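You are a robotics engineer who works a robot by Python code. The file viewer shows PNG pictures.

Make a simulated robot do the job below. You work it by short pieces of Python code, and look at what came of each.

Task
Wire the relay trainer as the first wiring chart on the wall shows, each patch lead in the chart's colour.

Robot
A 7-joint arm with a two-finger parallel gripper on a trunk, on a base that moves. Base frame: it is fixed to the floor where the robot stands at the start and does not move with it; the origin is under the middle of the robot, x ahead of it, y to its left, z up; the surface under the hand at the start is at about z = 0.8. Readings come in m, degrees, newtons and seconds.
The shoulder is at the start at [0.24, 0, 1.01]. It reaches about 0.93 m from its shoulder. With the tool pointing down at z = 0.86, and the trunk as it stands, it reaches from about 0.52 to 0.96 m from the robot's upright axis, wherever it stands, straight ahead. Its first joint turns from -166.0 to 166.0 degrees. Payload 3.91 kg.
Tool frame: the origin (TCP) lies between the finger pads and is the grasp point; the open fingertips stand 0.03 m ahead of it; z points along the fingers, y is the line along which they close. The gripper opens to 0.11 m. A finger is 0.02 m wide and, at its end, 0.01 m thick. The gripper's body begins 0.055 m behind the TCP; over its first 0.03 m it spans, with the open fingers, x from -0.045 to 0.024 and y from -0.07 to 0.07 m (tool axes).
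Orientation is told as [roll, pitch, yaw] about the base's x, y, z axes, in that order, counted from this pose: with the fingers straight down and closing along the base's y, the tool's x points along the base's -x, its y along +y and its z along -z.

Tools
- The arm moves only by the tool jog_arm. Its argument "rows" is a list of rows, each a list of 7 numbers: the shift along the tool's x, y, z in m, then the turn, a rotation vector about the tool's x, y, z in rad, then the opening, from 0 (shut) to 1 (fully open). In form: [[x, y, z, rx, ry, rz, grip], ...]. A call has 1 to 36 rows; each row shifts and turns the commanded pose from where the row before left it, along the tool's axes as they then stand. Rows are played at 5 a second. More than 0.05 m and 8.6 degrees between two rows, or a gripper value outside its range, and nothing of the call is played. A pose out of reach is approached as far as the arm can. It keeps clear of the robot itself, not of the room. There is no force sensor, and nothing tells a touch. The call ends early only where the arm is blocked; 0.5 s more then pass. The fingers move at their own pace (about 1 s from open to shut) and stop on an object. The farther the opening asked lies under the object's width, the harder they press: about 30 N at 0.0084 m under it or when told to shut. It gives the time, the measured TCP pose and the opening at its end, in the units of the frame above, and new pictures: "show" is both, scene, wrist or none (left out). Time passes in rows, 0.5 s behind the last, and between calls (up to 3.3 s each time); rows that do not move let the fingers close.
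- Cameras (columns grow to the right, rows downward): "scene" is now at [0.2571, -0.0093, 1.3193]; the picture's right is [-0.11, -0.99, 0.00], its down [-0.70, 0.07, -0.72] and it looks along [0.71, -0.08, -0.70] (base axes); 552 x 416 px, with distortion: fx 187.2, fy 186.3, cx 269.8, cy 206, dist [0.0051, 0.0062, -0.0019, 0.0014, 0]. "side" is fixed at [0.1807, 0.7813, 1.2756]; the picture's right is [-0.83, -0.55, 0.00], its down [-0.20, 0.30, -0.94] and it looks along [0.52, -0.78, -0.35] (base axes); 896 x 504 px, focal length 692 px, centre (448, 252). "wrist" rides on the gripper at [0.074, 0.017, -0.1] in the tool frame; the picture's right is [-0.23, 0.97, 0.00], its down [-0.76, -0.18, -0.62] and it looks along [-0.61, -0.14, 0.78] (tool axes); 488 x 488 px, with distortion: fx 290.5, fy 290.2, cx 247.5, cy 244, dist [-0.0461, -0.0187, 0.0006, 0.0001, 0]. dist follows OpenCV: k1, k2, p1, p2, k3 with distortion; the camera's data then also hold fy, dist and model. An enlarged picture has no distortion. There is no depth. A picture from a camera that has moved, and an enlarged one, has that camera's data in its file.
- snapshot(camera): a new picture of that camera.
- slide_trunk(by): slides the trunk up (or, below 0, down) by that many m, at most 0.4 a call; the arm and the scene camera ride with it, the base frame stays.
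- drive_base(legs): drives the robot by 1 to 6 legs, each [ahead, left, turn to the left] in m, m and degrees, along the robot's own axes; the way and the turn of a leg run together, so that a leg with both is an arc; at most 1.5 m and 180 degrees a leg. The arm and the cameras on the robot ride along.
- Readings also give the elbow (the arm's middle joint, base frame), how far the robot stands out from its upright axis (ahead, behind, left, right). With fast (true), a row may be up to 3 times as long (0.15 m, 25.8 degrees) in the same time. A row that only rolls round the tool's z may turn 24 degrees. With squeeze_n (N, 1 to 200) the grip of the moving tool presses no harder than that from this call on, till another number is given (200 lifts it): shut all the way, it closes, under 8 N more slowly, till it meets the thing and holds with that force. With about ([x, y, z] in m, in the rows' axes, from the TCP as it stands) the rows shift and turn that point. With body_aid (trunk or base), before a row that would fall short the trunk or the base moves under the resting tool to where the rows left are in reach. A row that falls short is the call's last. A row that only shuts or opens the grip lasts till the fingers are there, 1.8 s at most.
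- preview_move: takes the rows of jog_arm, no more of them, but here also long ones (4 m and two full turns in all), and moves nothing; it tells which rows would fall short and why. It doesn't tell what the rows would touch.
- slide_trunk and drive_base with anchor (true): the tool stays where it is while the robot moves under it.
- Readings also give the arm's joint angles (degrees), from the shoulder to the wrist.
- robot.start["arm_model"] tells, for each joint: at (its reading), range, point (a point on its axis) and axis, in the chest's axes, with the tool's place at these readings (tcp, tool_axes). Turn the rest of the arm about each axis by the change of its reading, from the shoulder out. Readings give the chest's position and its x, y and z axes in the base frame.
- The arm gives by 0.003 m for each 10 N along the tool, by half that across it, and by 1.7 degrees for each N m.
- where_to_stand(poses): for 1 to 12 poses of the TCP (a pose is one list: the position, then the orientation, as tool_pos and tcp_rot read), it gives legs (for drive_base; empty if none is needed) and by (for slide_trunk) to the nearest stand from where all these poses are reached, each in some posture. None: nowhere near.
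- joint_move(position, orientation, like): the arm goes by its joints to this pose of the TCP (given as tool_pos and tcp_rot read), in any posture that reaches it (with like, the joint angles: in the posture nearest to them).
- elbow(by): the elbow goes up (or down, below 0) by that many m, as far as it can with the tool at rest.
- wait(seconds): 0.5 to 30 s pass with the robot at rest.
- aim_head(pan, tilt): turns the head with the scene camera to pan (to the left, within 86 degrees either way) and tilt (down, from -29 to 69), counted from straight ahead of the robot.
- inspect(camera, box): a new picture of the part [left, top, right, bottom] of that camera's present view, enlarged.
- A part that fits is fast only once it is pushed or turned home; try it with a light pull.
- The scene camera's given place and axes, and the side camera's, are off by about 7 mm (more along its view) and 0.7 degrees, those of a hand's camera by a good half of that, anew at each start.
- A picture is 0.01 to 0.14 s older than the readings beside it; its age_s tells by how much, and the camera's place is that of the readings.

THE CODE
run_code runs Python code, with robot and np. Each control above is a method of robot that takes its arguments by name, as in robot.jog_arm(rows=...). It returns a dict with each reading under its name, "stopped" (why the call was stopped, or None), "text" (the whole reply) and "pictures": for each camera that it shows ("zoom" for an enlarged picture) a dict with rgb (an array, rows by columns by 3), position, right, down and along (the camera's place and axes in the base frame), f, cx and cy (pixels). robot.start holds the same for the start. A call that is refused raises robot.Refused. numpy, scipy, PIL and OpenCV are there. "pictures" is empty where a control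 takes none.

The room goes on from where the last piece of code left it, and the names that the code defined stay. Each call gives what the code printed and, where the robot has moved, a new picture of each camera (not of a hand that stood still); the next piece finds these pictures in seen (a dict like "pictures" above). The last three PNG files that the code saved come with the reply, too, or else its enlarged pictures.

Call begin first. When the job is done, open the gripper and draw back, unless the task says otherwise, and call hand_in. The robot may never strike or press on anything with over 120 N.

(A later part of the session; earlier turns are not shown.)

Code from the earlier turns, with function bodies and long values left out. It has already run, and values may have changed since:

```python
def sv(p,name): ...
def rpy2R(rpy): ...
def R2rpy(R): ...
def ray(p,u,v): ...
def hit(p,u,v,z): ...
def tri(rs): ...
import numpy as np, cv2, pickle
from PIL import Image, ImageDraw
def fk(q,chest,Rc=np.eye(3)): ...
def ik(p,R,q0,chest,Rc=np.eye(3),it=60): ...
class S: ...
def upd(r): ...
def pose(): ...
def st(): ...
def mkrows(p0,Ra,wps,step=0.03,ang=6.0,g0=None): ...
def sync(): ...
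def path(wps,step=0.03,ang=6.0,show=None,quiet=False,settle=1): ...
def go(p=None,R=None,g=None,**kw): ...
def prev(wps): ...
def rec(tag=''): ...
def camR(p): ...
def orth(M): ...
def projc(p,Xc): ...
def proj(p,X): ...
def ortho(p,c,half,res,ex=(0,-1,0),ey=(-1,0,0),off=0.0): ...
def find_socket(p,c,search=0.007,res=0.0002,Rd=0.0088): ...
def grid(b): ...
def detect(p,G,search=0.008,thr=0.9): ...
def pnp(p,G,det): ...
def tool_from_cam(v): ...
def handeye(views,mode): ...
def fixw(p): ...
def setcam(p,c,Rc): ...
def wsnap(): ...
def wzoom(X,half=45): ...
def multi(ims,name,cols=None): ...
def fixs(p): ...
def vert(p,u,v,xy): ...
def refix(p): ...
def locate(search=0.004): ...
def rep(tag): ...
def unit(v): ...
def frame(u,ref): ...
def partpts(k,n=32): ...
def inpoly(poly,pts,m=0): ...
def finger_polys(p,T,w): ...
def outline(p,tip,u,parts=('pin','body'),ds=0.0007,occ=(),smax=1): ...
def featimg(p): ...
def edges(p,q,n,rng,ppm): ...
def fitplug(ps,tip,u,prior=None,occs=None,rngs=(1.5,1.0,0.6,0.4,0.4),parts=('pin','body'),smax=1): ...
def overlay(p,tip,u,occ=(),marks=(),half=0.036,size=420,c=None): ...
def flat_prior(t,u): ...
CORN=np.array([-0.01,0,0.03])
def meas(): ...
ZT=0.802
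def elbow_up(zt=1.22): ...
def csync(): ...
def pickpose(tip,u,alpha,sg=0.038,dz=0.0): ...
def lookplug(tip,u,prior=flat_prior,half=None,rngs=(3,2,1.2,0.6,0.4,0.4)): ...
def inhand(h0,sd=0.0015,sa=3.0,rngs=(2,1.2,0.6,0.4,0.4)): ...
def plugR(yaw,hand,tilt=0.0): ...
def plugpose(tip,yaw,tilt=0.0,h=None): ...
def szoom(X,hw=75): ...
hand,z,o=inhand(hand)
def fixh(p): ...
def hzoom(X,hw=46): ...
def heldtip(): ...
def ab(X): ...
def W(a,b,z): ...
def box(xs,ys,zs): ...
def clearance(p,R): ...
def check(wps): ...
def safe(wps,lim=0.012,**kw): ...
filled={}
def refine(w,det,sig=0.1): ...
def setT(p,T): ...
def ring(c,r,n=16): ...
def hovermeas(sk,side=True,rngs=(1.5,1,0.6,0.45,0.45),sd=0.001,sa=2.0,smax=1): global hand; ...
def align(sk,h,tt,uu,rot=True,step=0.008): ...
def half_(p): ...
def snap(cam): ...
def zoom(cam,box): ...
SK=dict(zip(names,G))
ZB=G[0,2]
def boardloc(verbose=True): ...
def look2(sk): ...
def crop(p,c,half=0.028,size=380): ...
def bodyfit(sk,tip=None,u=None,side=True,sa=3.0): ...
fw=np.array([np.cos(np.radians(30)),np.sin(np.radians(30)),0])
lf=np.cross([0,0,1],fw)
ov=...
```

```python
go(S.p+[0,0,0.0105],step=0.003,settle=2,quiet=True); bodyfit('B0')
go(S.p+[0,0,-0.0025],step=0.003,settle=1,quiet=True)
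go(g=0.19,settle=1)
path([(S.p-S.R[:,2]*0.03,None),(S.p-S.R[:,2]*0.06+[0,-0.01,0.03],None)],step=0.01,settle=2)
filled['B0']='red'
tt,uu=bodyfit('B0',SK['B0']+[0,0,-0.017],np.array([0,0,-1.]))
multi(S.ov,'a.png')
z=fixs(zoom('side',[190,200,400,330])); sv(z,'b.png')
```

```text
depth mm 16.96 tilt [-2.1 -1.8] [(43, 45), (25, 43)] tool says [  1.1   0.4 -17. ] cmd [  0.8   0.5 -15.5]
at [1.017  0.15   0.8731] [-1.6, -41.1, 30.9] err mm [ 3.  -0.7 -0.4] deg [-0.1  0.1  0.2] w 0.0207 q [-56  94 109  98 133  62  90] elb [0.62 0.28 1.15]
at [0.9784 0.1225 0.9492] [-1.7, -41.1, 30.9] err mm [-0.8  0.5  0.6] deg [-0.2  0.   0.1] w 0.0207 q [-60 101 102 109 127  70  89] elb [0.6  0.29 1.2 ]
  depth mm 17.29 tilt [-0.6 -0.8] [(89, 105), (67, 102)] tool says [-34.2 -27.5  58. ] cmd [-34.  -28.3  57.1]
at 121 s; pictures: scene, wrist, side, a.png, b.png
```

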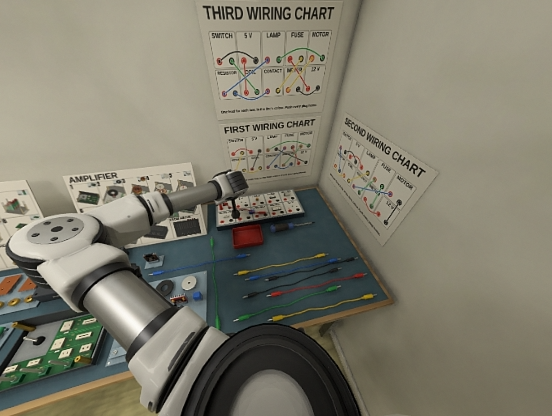

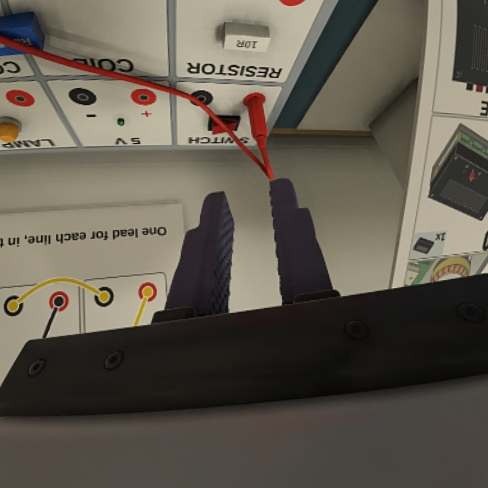

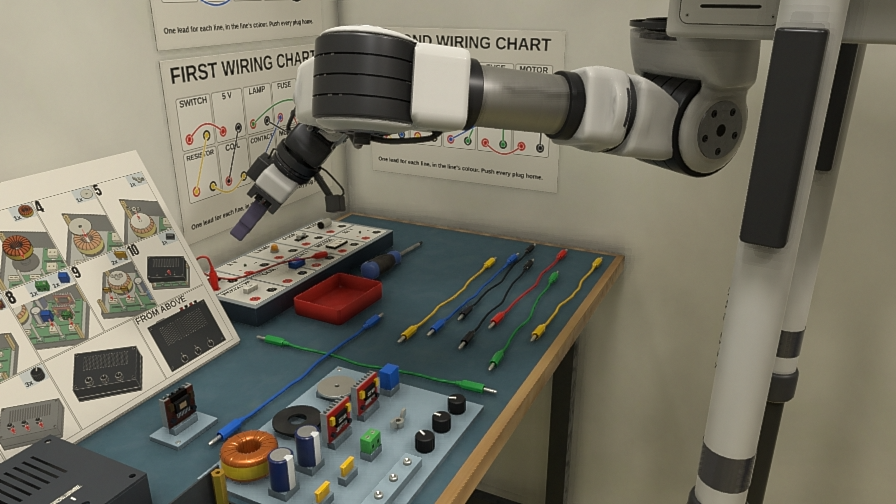

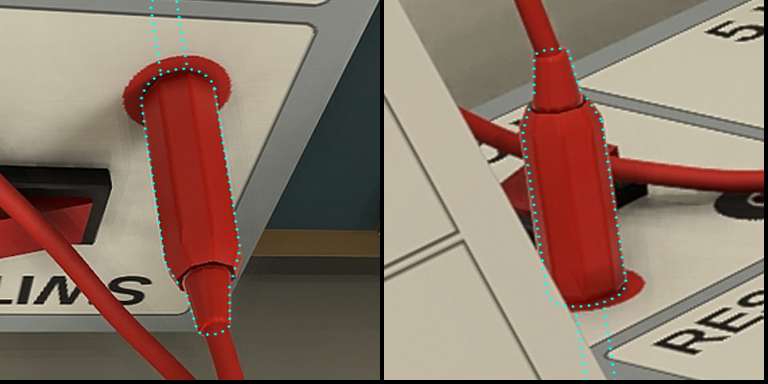

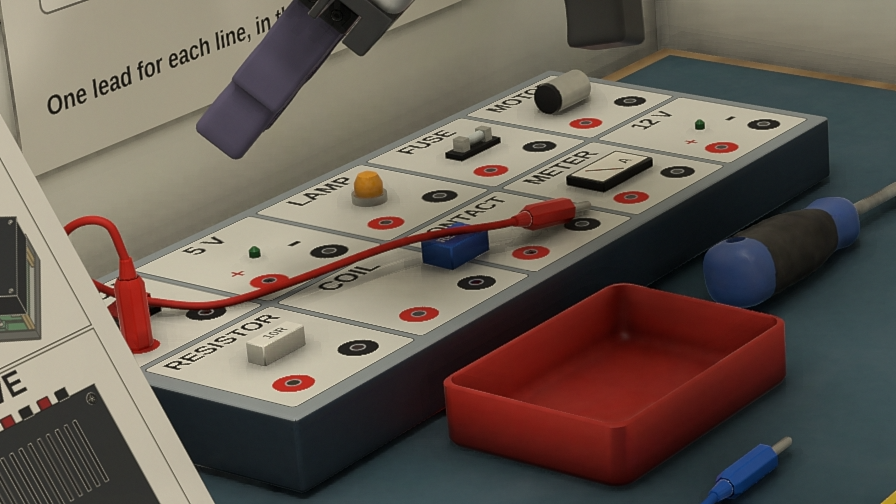

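```python
zb_=ZB+0.0055
tip=hit(z,590,205,zb_); u=unit(tip-hit(z,510,222,zb_)); print(tip,u)
def pickpose(tip,u,alpha,sg=0.038,dz=0.0,floor=None):
    floor=ZT if floor is None else floor
    uh=unit([u[0],u[1],0]); yaw=np.degrees(np.arctan2(-uh[1],-uh[0])); 
    if yaw<-70: yaw+=360
    el=np.degrees(np.arcsin(-u[2]))
    R=rpy2R([0,90-alpha-el,yaw]); c=tip-u*sg
    corner=np.array([c[0],c[1],max(floor-0.0012,c[2]-0.0067)+dz])
    return corner-R@CORN,R
def flat(zs,sz=0.0002,sa=0.005): return lambda t,u: np.array([(t[2]-u[2]*0.03-(zs+0.0055))/sz,u[2]/sa])
p,R=pickpose(tip,u,45,dz=0.035,floor=ZB)
safe([([0.93,0.03,0.99],rpy2R([0,0,55]),0.24),(p+[0,0,0.03],R),(p,R)],step=0.025,settle=3)
elbow_up(1.2)
tip,u,z,o1=lookplug(tip,u,flat(ZB,0.001,0.03),rngs=(5,4,3,2,1,0.6,0.4))
zs=szoom(tip-u*0.025); multi([o1,overlay(zs,tip,u)],'a.png')
```

```text
[ 0.9796 -0.0466  0.8409] [-0.394  -0.9191  0.    ]
clear {'back': 0.027, 'right': 0.335, 'poster': 0.027, 'board': 0.069, 'table': 0.103}
at [1.0016 0.0013 0.9004] [0.5, 45.1, 67.3] err mm [ 1.5 -0.1  2.9] deg [0.  0.4 0.1] w 0.0207 q [-35  78  82  48  59  96  99] elb [0.7  0.18 1.06]
elbow [0.726 0.133 1.183]
plug tip [ 0.9796 -0.0428  0.8407] u [-0.1589 -0.9873 -0.0097] inl [(21, 80)] moved [ 0.   3.8 -0.2]
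at 127 s; pictures: scene, wrist, side, a.png
```

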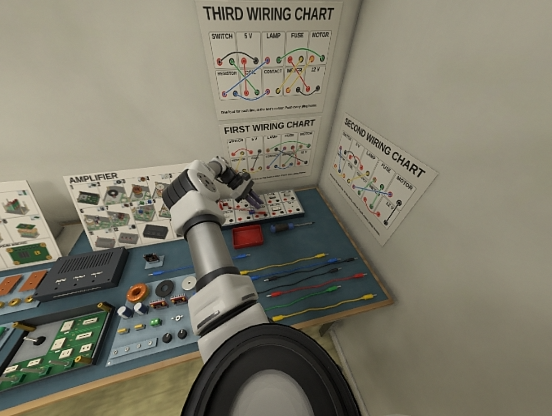

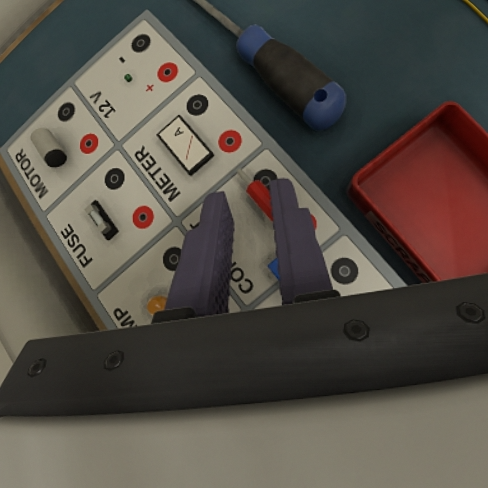

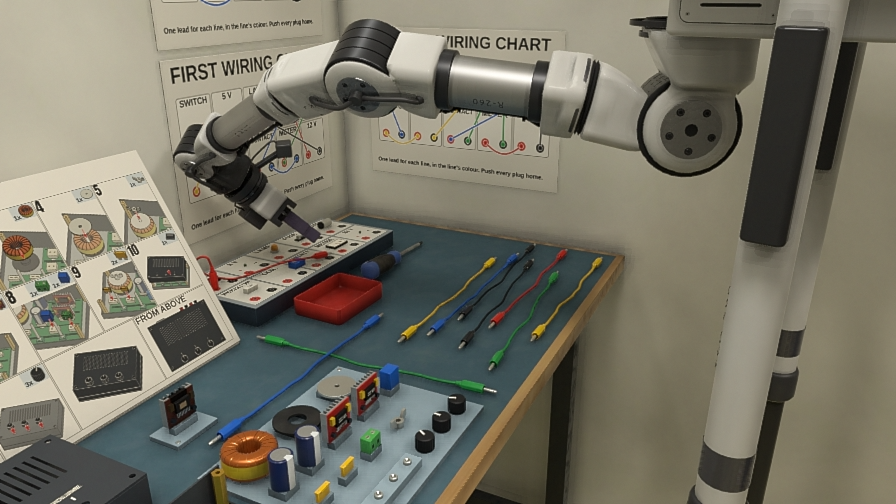

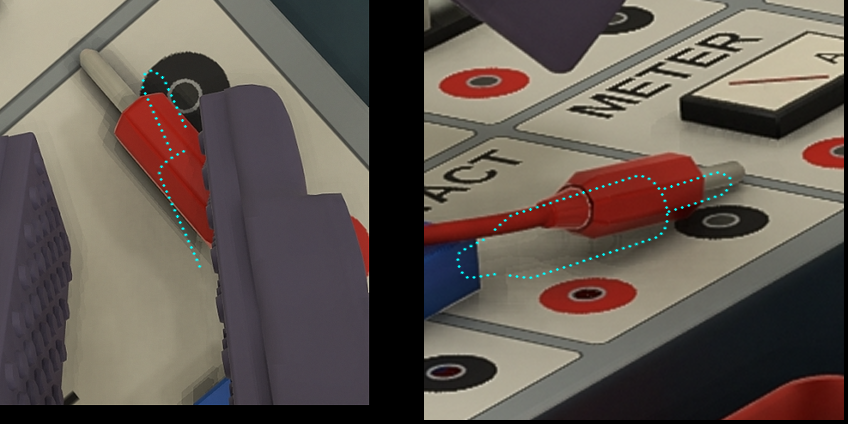

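```python
def vcam(p,c,half=0.04,size=420):
    ppm=p['f']/((c-p['position'])@p['along']); k=size/(2*half*ppm); cu=proj(p,c)
    q={a:b for a,b in p.items() if a not in('lab',)}; q['rgb']=crop(p,c,half,size); q['f']=p['f']*k; q['cx']=p['cx']*k+size/2-k*cu[0]; q['cy']=p['cy']*k+size/2-k*cu[1]
    return q
a=vcam(z,tip-u*0.027,0.036); b=vcam(zs,tip-u*0.02,0.036)
T1,e1=tri([ray(a,82,51),ray(b,744-424,168)]); print(T1,e1)
# body rear from the side ray and the wrist plane of the axis
o,d=ray(a,82,51); o2,d2=ray(a,190,185); n=np.cross(d,d2); os_,ds_=ray(b,578-424,205); T2=os_+ds_*((o-os_)@n)/(ds_@n); print(T2,np.linalg.norm(T2-T1))
w,n_=boardloc(); z=setT(z,w['T'])
occ=[finger_polys(q,z['T'],S.last['grip_width']) for q in (z,zs)]
tip,u,inl=fitplug([z,zs],T1,unit(T1-T2),None,occ,rngs=(2,1.5,1,0.6,0.4)); print(tip,u,inl)
multi([overlay(z,tip,u,occ[0]),overlay(zs,tip,u)],'a.png')
```

```text
[ 0.987  -0.0546  0.8376] [np.float64(0.00013887124331405385), np.float64(0.00013887124331376737)]
[ 0.9837 -0.0108  0.8455] 0.04460734134915123
  sockets ['F6', 'F7', 'F8', 'F9', 'B6', 'B7', 'B8', 'B9'] corr mm [ 0.4 -0.3 -0.6] maxres 1.0
[ 0.9872 -0.0538  0.8374] [ 0.1086 -0.9757 -0.1903] [(95, 101), (82, 107)]
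at 127 s; pictures: a.png
```

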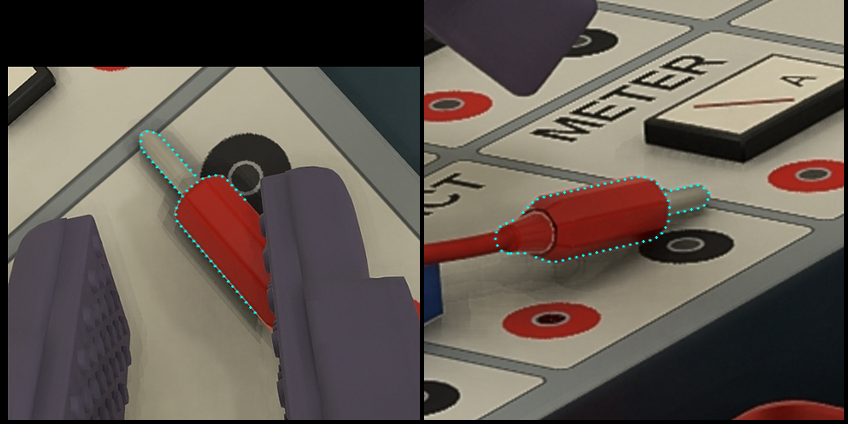

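```python
def near_prior(tip0,u0,sz=0.0004,sa=0.015):
    c0=tip0-u0*0.03
    return lambda t,u: np.array([((t-u*0.03)[2]-c0[2])/sz,(u[2]-u0[2])/sa])
def approach(tip,u,alpha,floor=None,g=0.22,sg=0.038,hs=(0.02,0.005),lim=0.008,prior=None):
    prior=prior or near_prior(tip,u); ov=[]
    for k,h in enumerate(hs):
        csync(); p,R=pickpose(tip,u,alpha,sg,dz=h,floor=floor); safe([(p,R,g)],lim=lim,step=0.012,settle=3,quiet=True)
        tip,u,z,o=lookplug(tip,u,prior,rngs=(2.5,1.5,1,0.6,0.4)); ov.append(o)
    for k in range(3):
        csync(); p,R=pickpose(tip,u,alpha,sg,floor=floor)
        if k and abs(p[2]-S.p[2])<0.0008 and np.linalg.norm(p-S.p)<0.002: break
        safe([(p,R,g)],lim=lim,step=0.005,settle=2,quiet=True)
    tip,u,z,o=lookplug(tip,u,prior,rngs=(1.5,0.8,0.4)); ov.append(o)
    t,R=z['T']; h0=(R.T@(tip-t),R.T@u); print('corner',t+R@CORN,'grasp pt in tool',np.round((h0[0]-h0[1]*0.038)*1e3,1),'elbow',S.last['elbow'])
    S.h0=h0; S.ov=ov
    return tip,u
def grab(lift=0.025):
    global hand
    go(g=0.0,settle=2,quiet=True); print('width',S.last['grip_width'])
    go(S.p+[0,0,lift],step=0.008,settle=2,quiet=True)
    hand,z,o=inhand(S.h0); return o
tip,u=approach(tip,u,40,floor=ZB,hs=(0.03,0.006)); ov=S.ov
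multi(ov,'a.png')
sv(szoom(tip-u*0.04),'b.png')
```

```text
plug tip [ 0.9869 -0.0549  0.8375] u [ 0.1022 -0.9792 -0.1753] inl [(142, 151)] moved [-0.3 -1.1  0.2]
plug tip [ 0.9877 -0.0538  0.838 ] u [ 0.1077 -0.9791 -0.1725] inl [(141, 150)] moved [0.8 1.1 0.5]
plug tip [ 0.987  -0.0535  0.8381] u [ 0.1081 -0.9791 -0.172 ] inl [(141, 150)] moved [-0.7  0.3  0. ]
corner [ 0.9832 -0.0169  0.8385] grasp pt in tool [-6.5  0.3 24.9] elbow [0.6665, 0.2211, 1.2029]
at 131 s; pictures: scene, wrist, side, a.png, b.png
```

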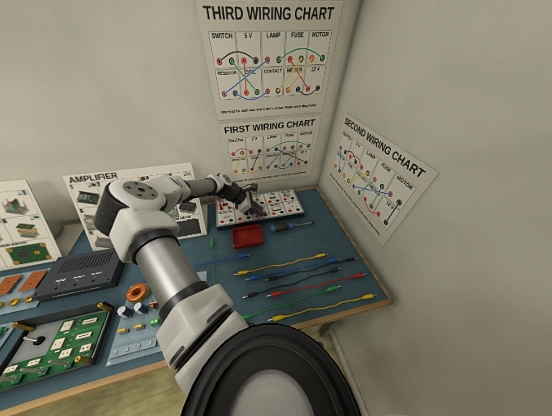

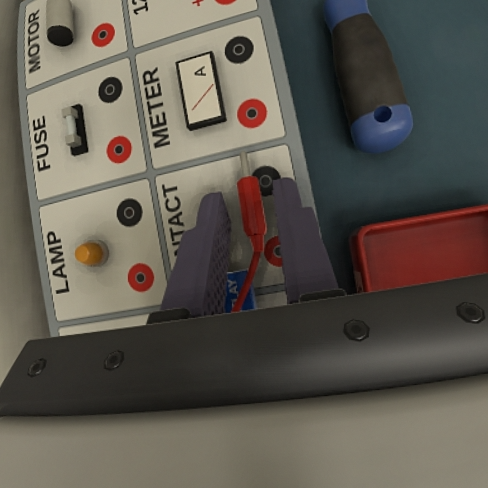

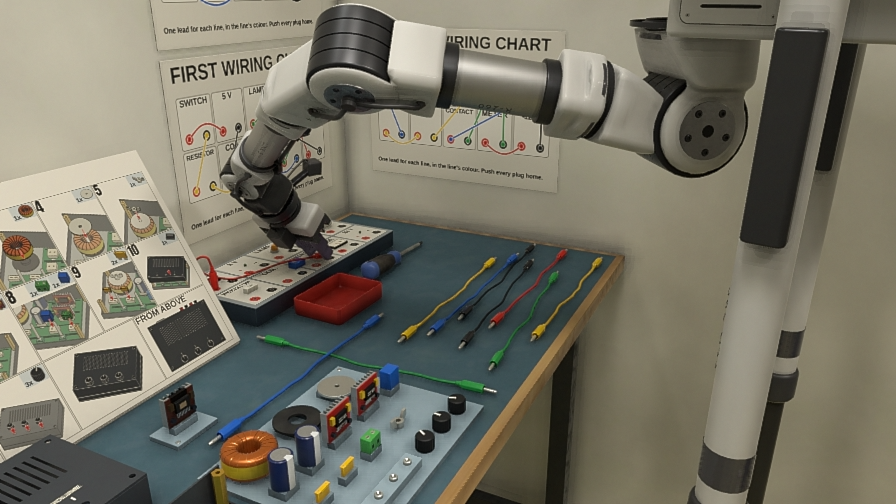

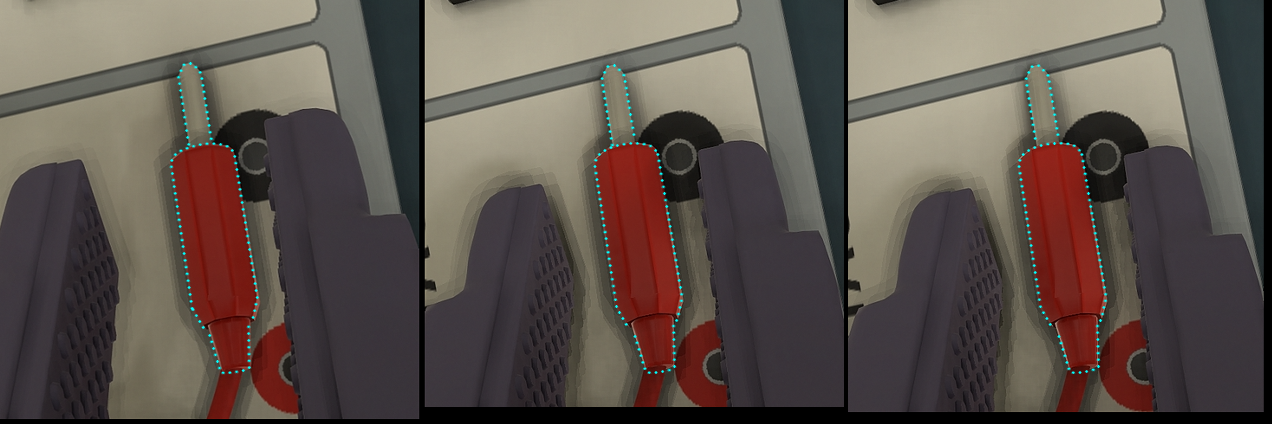

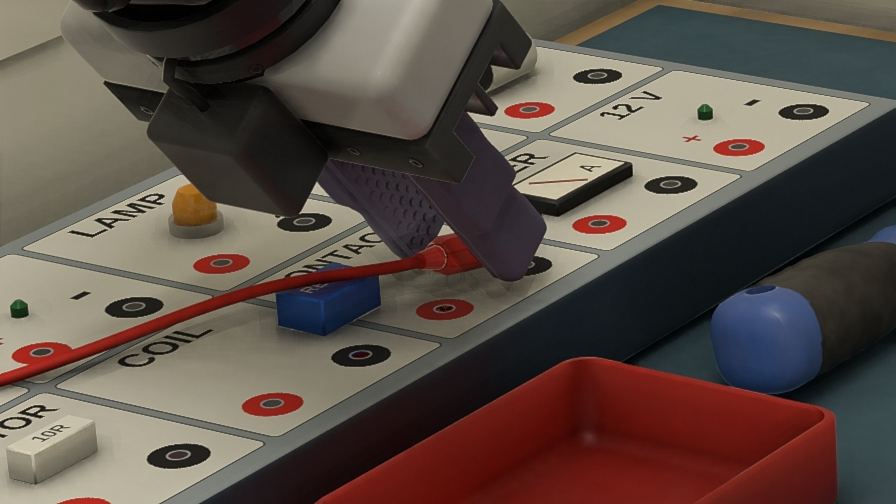

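```python
o=grab()
safe([(S.p+[0.005,0.005,0.03],None),plugpose(W(0.05,0.0,0.89),40),plugpose(W(0.13,0.0,0.87),15)],step=0.012,ang=4,settle=2)
sv(fixs(zoom('side',[170,170,400,310])),'b.png'); multi([o,hzoom(W(0.08,0.08,0.85),55)],'a.png')
```

```text
width 0.0098
in hand tip [18.2304  0.4311 54.1889] u [0.6501 0.005  0.7599] alpha 40.5 grasp pt [-6.4726  0.2405 25.3145] [(67, 78)]
clear {'back': 0.08, 'right': 0.209, 'poster': 0.066, 'board': 0.074, 'table': 0.107}
at [ 1.0826 -0.0056  0.9221] [-0.6, -40.8, 15.7] err mm [ 0.   2.8 -0.9] deg [-0.1 -0.3  0.3] w 0.0098 q [-36 104 114  88 119  54  95] elb [0.7  0.18 1.21]
at 141 s; pictures: scene, wrist, side, b.png, a.png
```

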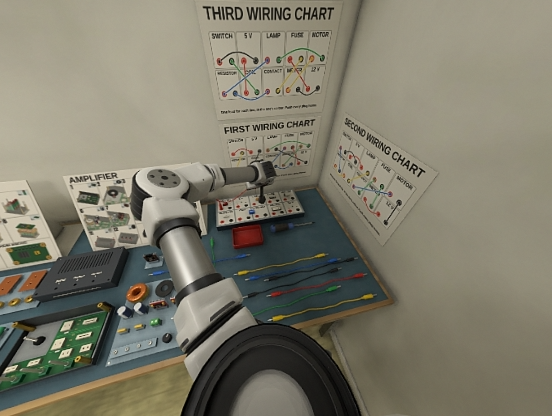

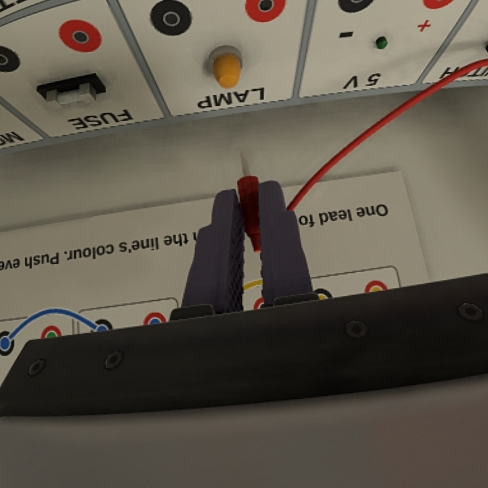

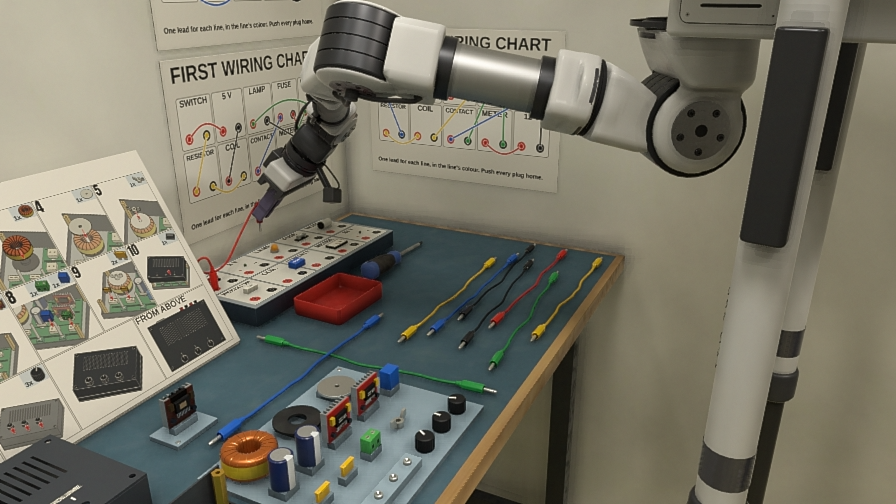

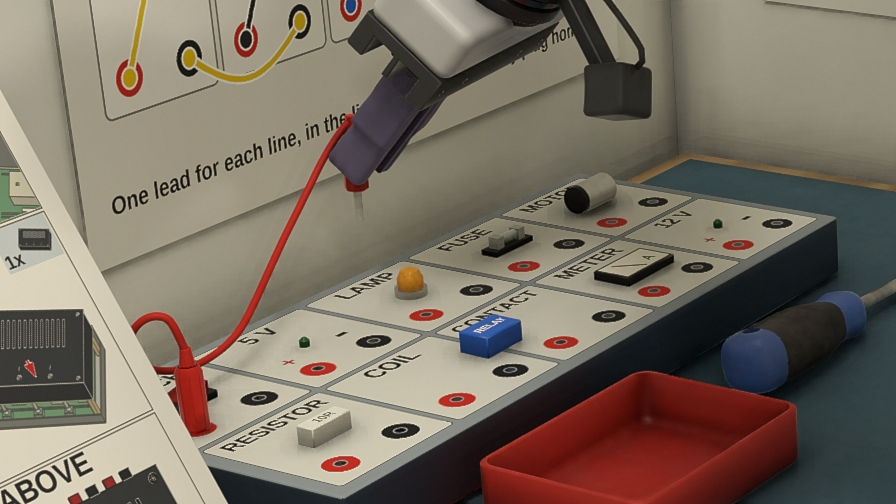

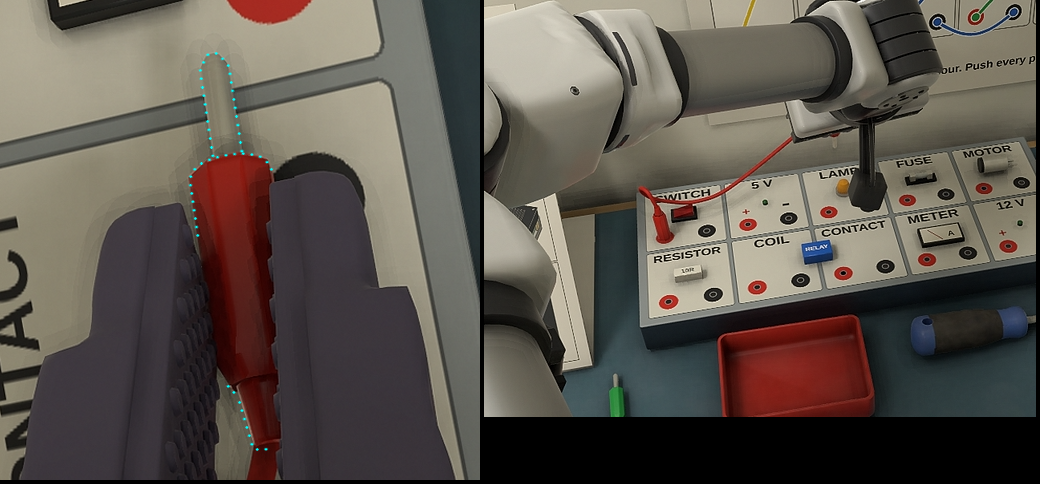

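```python
def lineup(sk,side=True,h0=None):
    ov=[]
    tt,uu=hovermeas(sk,side,rngs=(2.5,2,1,0.6,0.45,0.45),sd=0.0015,sa=2.5)
    align(sk,0.008,tt,uu)
    tt,uu=hovermeas(sk,side); ov+=S.ov
    align(sk,0.003,tt,uu,rot=np.degrees(np.linalg.norm(uu[:2]))>1.0,step=0.003)
    tt,uu=hovermeas(sk,side)
    for k in range(2):
        if np.linalg.norm((tt-SK[sk])[:2])<1.0e-3: break
        align(sk,0.003,tt,uu,rot=False,step=0.003); tt,uu=hovermeas(sk,side)
    ov+=S.ov; multi(ov,'a.png'); S.tu=(tt,uu)
safe([plugpose(W(0.14,0.07,0.865),15),plugpose(SK['B2']+[0,0,0.025],15)],step=0.01,settle=3)
lineup('B2')
```

```text
clear {'back': 0.07, 'right': 0.278, 'poster': 0.079, 'board': 0.088, 'table': 0.117}
at [1.0211 0.0789 0.9115] [-0.2, -40.4, 15.5] err mm [-0.2 -0.9 -1.9] deg [0.1 0.2 0.4] w 0.0098 q [-50 107 115 102 124  50  93] elb [0.64 0.25 1.23]
  sockets ['B1', 'B2', 'B3', 'B4', 'B5'] corr mm [-0.3  0.1  1.2] maxres 0.9
  tip-socket mm [-0.62 -0.53 24.31] tilt deg [0.  0.6] inl [(67, 76), (62, 72)] hand tip [18.3  0.6 54.1] alpha 40.2
  sockets ['B1', 'B2', 'B3', 'B4', 'B5'] corr mm [-0.1  0.4 -0.2] maxres 1.5
  tip-socket mm [-0.11  2.06  8.26] tilt deg [-0.1 -0.2] inl [(72, 78), (56, 70)] hand tip [18.4  0.6 54. ] alpha 40.3
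  sockets ['B1', 'B2', 'B3', 'B4', 'B5'] corr mm [ 0.3  0.  -0.4] maxres 1.8
  tip-socket mm [-0.45 -0.59  3.71] tilt deg [-0.1  0.1] inl [(71, 76), (58, 70)] hand tip [18.4  0.6 54. ] alpha 40.3
at 147 s; pictures: scene, wrist, side, a.png
```

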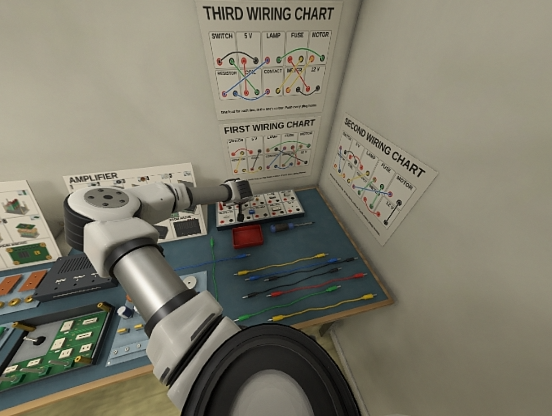

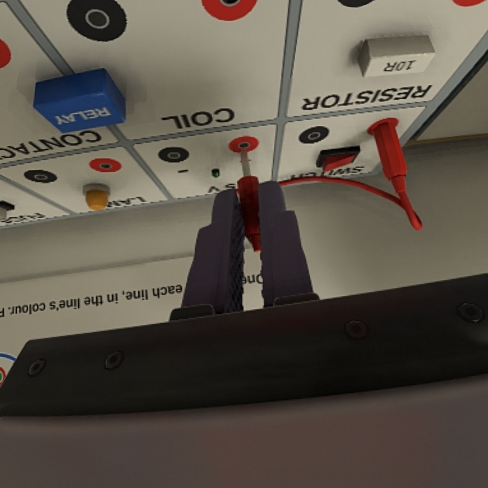

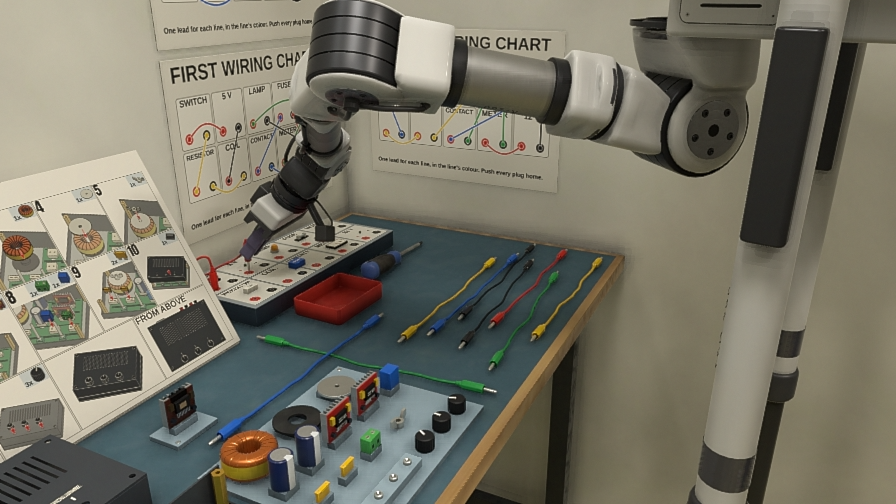

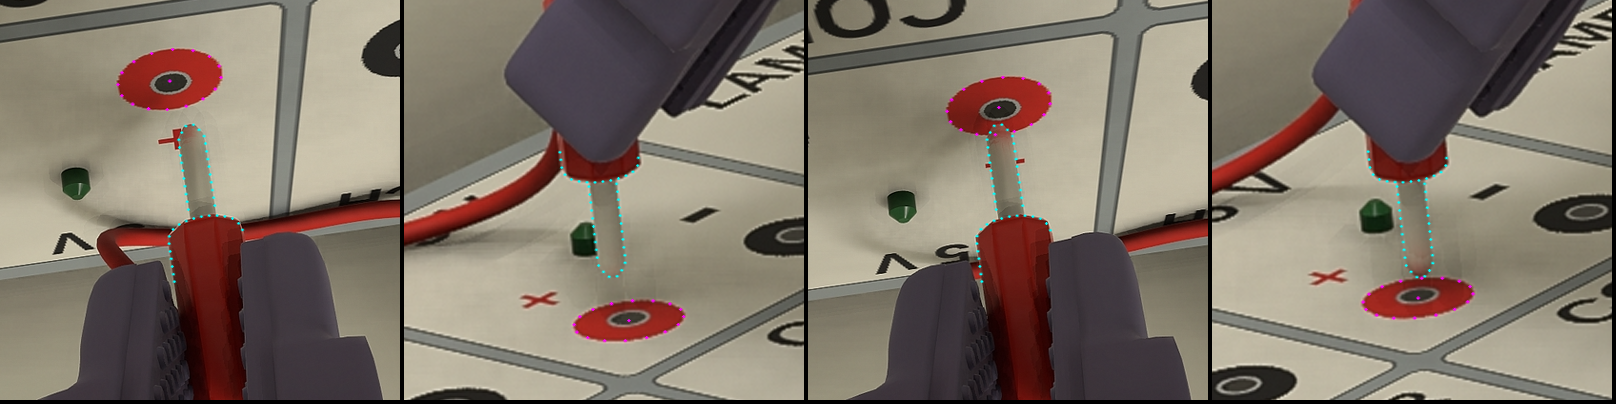

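```python
def tooldepth(sk):
    p,R=meas(); return (ZB-(p+R@hand[0])[2])*1e3
def push(sk,side=True):
    tt,uu=S.tu
    align(sk,-0.0055,tt,uu,rot=False,step=0.002)
    d=tooldepth(sk); print('  entry depth',round(d,1))
    if d<3.0:
        multi(look2(sk),'b.png'); go(S.p+[0,0,0.011],step=0.003,settle=2,quiet=True); raise RuntimeError('did not enter')
    go(S.p+[0,0,-0.0085],step=0.002,settle=1,quiet=True); d=tooldepth(sk); print('  at cmd 14:',round(d,1))
    if d<8.0:
        multi(look2(sk),'b.png'); go(S.p+[0,0,0.005],step=0.003,settle=2,quiet=True); raise RuntimeError('stiff')
    fw=unit(S.R[:,2]*[1,1,0]); cmd=14
    for dz in (8,2,2,2):
        go(S.p+[0,0,-dz*1e-3]+fw*0.00012*dz,step=0.002,settle=2,quiet=True); cmd+=dz; d=tooldepth(sk); print('  at cmd',cmd,':',round(d,1))
        if d>15.8: break
    tt,uu=bodyfit(sk,side=side); dep=(ZB-tt[2])*1e3
    if dep<16.3:
        multi(S.ov,'b.png'); go(S.p+[0,0,(cmd-18)*1e-3],step=0.003,settle=2,quiet=True); raise RuntimeError('not home')
    go(S.p+[0,0,(cmd-15.3)*1e-3]-fw*0.00012*(cmd-14),step=0.003,settle=2,quiet=True)
    tt,uu=bodyfit(sk,side=side); dep=(ZB-tt[2])*1e3; S.ovp=S.ov
    go(S.p+[0,0,-0.002],step=0.003,settle=1,quiet=True)
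    if dep<16.3: multi(S.ov,'b.png'); raise RuntimeError('came up on pull')
def release(sk,col,back=0.05,up=0.025,g=0.19,side=True):
    go(g=g,settle=1,quiet=True)
    path([(S.p-S.R[:,2]*0.02+[0,0,0.005],None),(S.p-S.R[:,2]*back+[0,0,up],None)],step=0.01,settle=2)
    filled[sk]=col
    bodyfit(sk,SK[sk]+[0,0,-0.017],np.array([0,0,-1.]),side=side); multi(S.ovp+S.ov,'a.png')
def overview(name='b.png'):
    sv(fixs(zoom('side',[175,185,425,326])),name)
push('B2'); release('B2','red'); overview()
```

```text
entry depth 4.6
  at cmd 14: 11.1
  at cmd 22 : 16.9
  depth mm 18.39 tilt [-5.4  0.8] [(30, 38), (24, 30)] tool says [  0.4  -0.2 -17. ] cmd [  0.9   0.2 -22. ]
  depth mm 16.4 tilt [ 2.4 -0.3] [(35, 38), (20, 23)] tool says [  0.3  -0.2 -17. ] cmd [  0.    0.  -15.3]
at [0.991  0.0706 0.9327] [-1.2, -40.3, 16.3] err mm [ 0.5 -1.4 -1.7] deg [-0.1 -0.1  0.2] w 0.0207 q [-54 108 111 110 124  54  91] elb [0.62 0.26 1.24]
  depth mm 17.44 tilt [ 0.2 -0.2] [(93, 105), (81, 102)] tool says [-31.6  -9.2  44.8] cmd [-31.3  -8.   45.9]
at 156 s; pictures: scene, wrist, side, a.png, b.png
```

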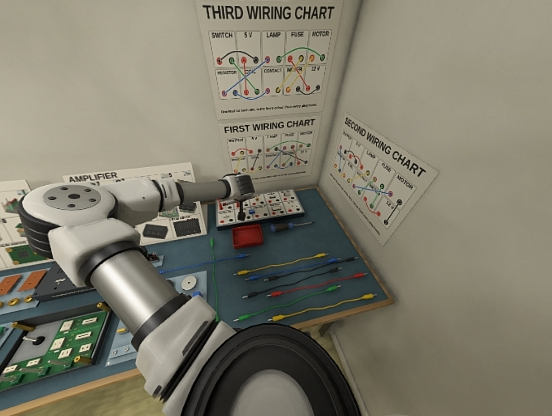

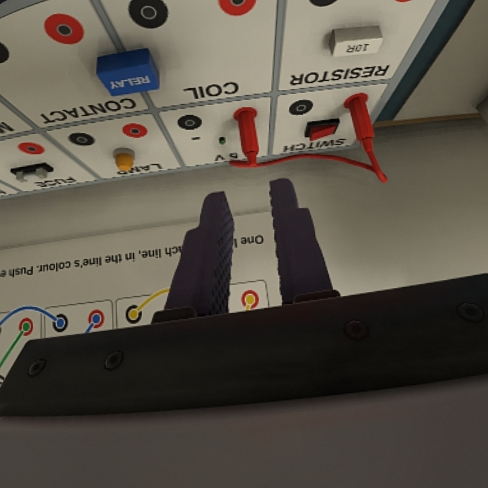

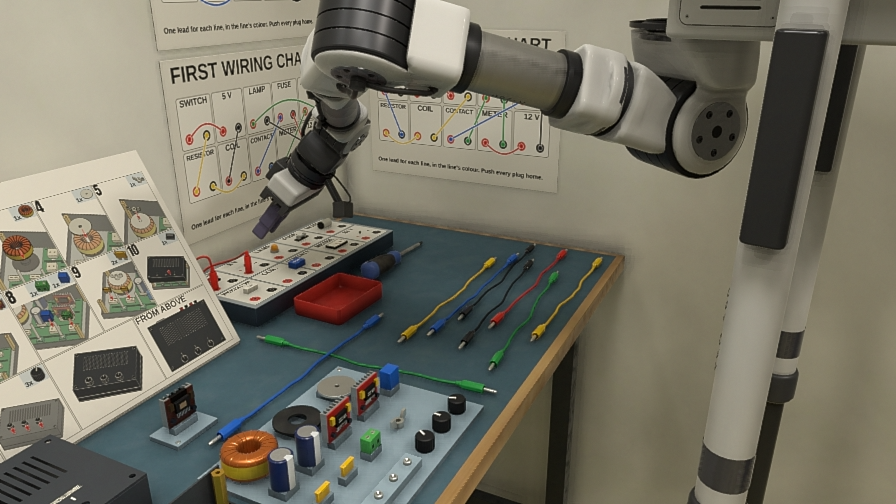

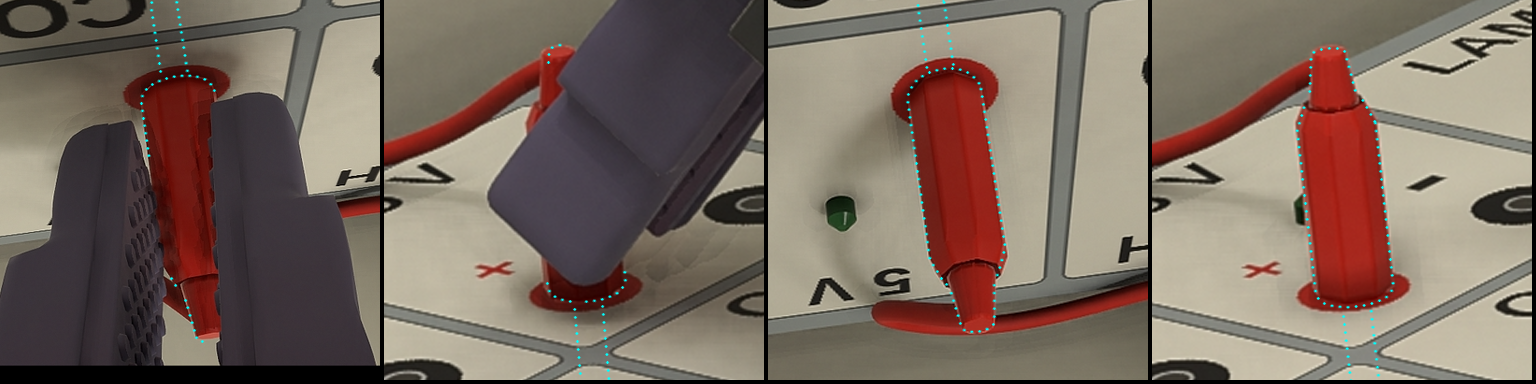

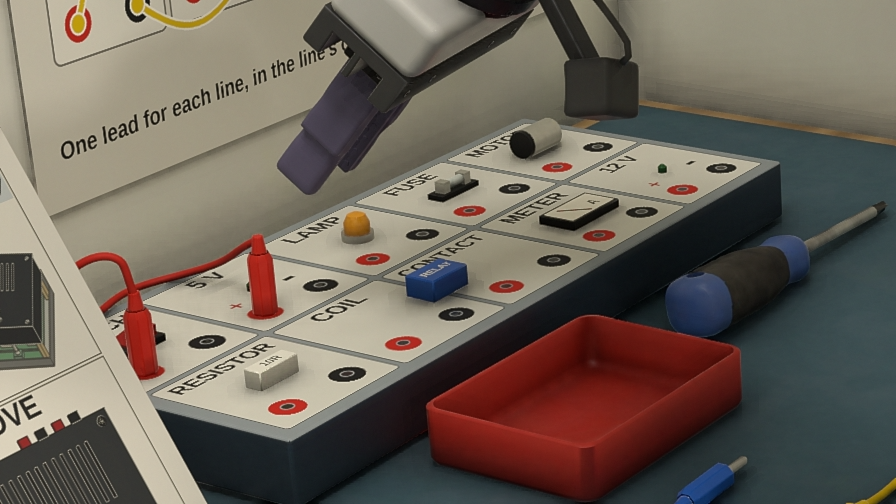

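```python
def colmask(im,col):
    hsv=cv2.cvtColor(cv2.GaussianBlur(im,(0,0),1.0),cv2.COLOR_RGB2HSV).astype(int); h,s,v=hsv[...,0],hsv[...,1],hsv[...,2]
    if col=='red': return ((h<7)|(h>172))&(s>140)&(v>50)
    if col=='yellow': return (h>17)&(h<32)&(s>150)&(v>70)
    if col=='green': return (h>50)&(h<80)&(s>120)&(v>35)
    if col=='blue': return (h>100)&(h<120)&(s>150)&(v>55)
    if col=='black': r,g,b=[cv2.GaussianBlur(im[...,k].astype(np.float32),(0,0),1.5) for k in range(3)]; return (v<75)&(r>g-3)&(r<g+6)&(b<g+2)
def blobs(p,c,col,half=0.06,z=None,res=0.0004):
    c=np.array([c[0],c[1],ZT+0.0055 if z is None else z]); im,X=ortho(p,c,half,res)
    m=colmask(im,col).astype(np.uint8); m=cv2.morphologyEx(m,cv2.MORPH_CLOSE,np.ones((3,3),np.uint8))
    k=int(0.0078/res)|1; m=cv2.morphologyEx(m,cv2.MORPH_OPEN,cv2.getStructuringElement(cv2.MORPH_ELLIPSE,(k,k)))
    n,lb=cv2.connectedComponents(m); out=[]
    for i in range(1,n):
        Q=X[lb==i]; A=len(Q)*res*res*1e6
        if not 200<A<520: continue
        cc=Q.mean(0); U,Sg,V=np.linalg.svd(Q-cc,full_matrices=False)
        if Sg[0]/Sg[1]<1.8: continue
        out.append((cc,V[0],A))
    return sorted(out,key=lambda b:np.linalg.norm(b[0]-c)),im
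def findplug(p,c,col,uh,z=None):
    b,im=blobs(p,c,col,z=z); cc,d,A=b[0]; d=d*np.sign(d@np.array(uh)); print('blob',cc,d,round(A),'off',np.round((cc-c)[:2]*1e3))
    return cc+d*0.032,d
safe([([0.88,0.0,1.0],rpy2R([0,-10,45]),0.19),([0.745,-0.20,0.93],rpy2R([0,48,95]))],step=0.035,ang=7,settle=3)
elbow_up(1.2)
w=wsnap(); z=fixw(zoom('wrist',[110,40,410,340]))
im,X=ortho(z,[0.71,-0.28,ZT+0.0055],(0.12,0.15),0.0004); Image.fromarray(im).save('a.png')
for col in ('yellow','blue','black','red','green'):
    b,_=blobs(z,[0.71,-0.29],col,half=0.14); print(col,[(np.round(x[0][:2],3),np.round(x[1][:2],2),round(x[2])) for x in b])
```

```text
clear {'back': 0.168, 'right': 0.206, 'poster': 0.118, 'board': 0.135, 'table': 0.131}
at [ 0.7459 -0.203   0.929 ] [0.2, 48.1, 95.5] err mm [ 0.9 -3.  -1. ] deg [-0.1  0.1  0.4] w 0.0207 q [-59  81  99 133  91  43  15] elb [0.6  0.28 1.07]
elbow [0.625 0.273 1.2  ]
yellow [(array([ 0.769, -0.234]), array([ 0.14, -0.99]), 358)]
blue []
black [(array([ 0.705, -0.264]), array([ 0.18, -0.98]), 349), (array([ 0.741, -0.339]), array([ 0.15, -0.99]), 355)]
red [(array([ 0.678, -0.344]), array([ 0.1 , -0.99]), 398)]
green [(array([ 0.642, -0.235]), array([ 0.21, -0.98]), 395)]
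at 162 s; pictures: scene, wrist, side, a.png
```

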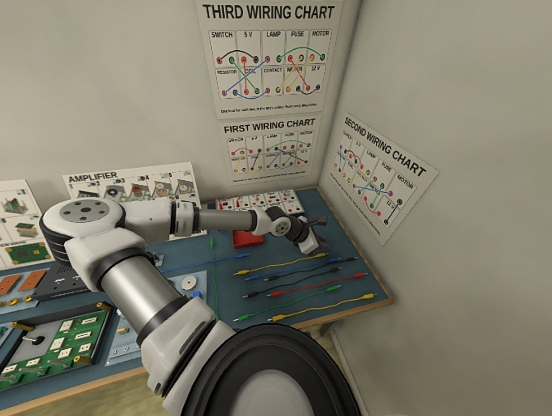

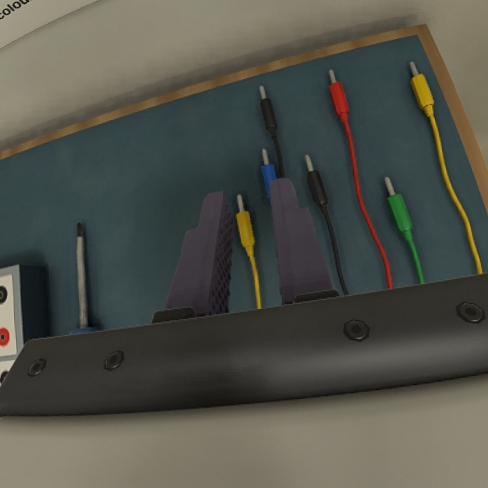

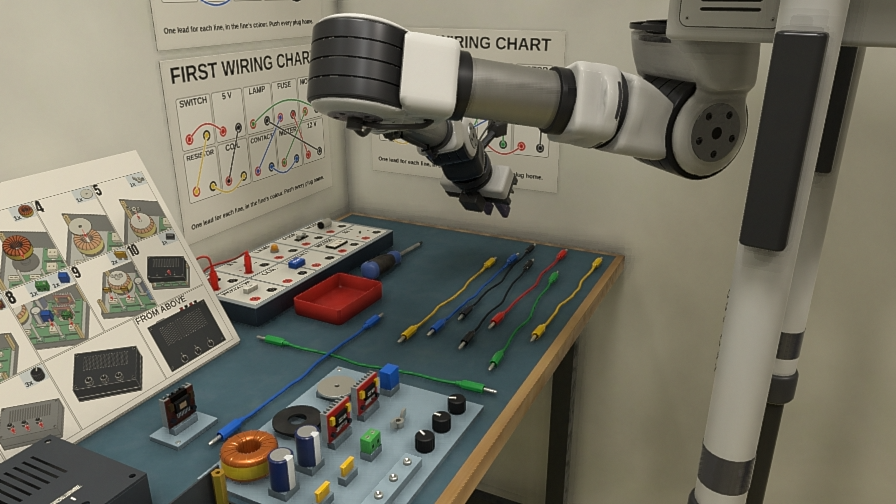

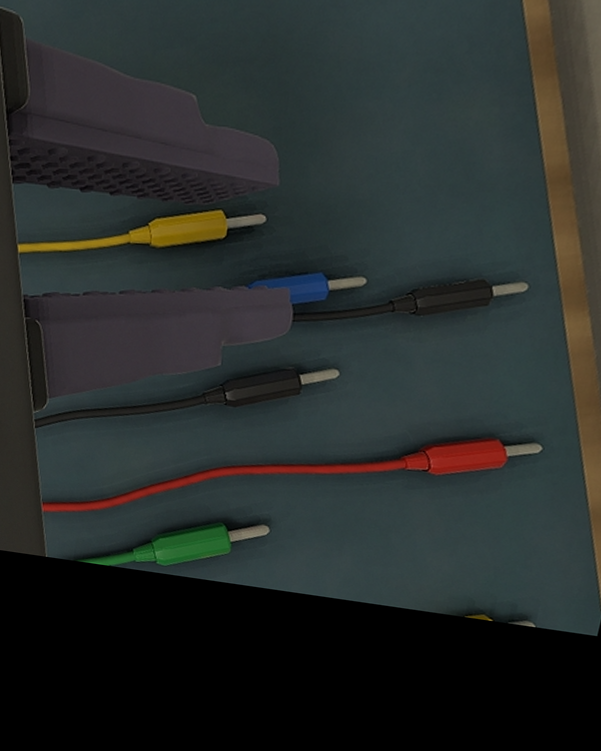

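```python
tip,u=findplug(z,[0.769,-0.234],'yellow',[0,-1,0])
tip,u=approach(tip,u,40,g=0.2,hs=(0.025,0.006),prior=flat(ZT)); ov=S.ov
st()
ov.append(grab()); multi(ov,'a.png')
```

```text
Traceback (most recent call last):
  File "code44", line 2, in <module>
    tip,u=findplug(z,[0.769,-0.234],'yellow',[0,-1,0])
          ~~~~~~~~^^^^^^^^^^^^^^^^^^^^^^^^^^^^^^^^^^^^
  File "code43", line 22, in findplug
    b,im=blobs(p,c,col,z=z); cc,d,A=b[0]; d=d*np.sign(d@np.array(uh)); print('blob',cc,d,round(A),'off',np.round((cc-c)[:2]*1e3))
                                                                                                                  ~~^~
ValueError: operands could not be broadcast together with shapes (3,) (2,)
at 162 s; pictures: none, as the robot has not moved
```

```python
def findplug(p,c,col,uh,z=None):
    b,im=blobs(p,c,col,z=z); cc,d,A=b[0]; d=d*np.sign(d@np.array(uh)); print('blob',cc,d,round(A),'off',np.round((cc[:2]-np.array(c[:2]))*1e3))
    return cc+d*0.032,d
tip,u=findplug(z,[0.769,-0.234],'yellow',[0,-1,0])
tip,u=approach(tip,u,40,g=0.2,hs=(0.025,0.006),prior=flat(ZT)); ov=S.ov
st()
ov.append(grab()); multi(ov,'a.png')
```

```text
blob [ 0.7686 -0.2339  0.8075] [ 0.1447 -0.9895  0.    ] 357 off [-0.  0.]
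plug tip [ 0.7724 -0.2646  0.8075] u [ 0.1344 -0.9909 -0.0003] inl [(144, 150)] moved [-0.8  1.  -0. ]
plug tip [ 0.7726 -0.2642  0.8076] u [ 0.1333 -0.9911  0.002 ] inl [(143, 149)] moved [0.2 0.4 0.1]
plug tip [ 0.7722 -0.2645  0.8076] u [ 0.1332 -0.9911  0.0028] inl [(143, 150)] moved [-0.4 -0.3  0. ]
corner [ 0.7687 -0.2269  0.8013] grasp pt in tool [-5.4  1.5 25.9] elbow [0.6528, 0.2496, 1.1315]
t 165.6 pos [0.7671, -0.2112, 0.8289] rot [-0.2, 50.0, 97.7] w 0.0216 q [-48.2, 93.0, 121.2, 124.7, 98.0, 13.1, 9.9] elbow [0.6528, 0.2496, 1.1315] chest [0.293, 0.0007, 1.1323] stop None
width 0.0099
in hand tip [18.6174  0.252  55.975 ] u [ 0.6453 -0.0023  0.7639] alpha 40.2 grasp pt [-5.9048  0.3406 26.9465] [(80, 84)]
at 168 s; pictures: scene, wrist, side, a.png
```

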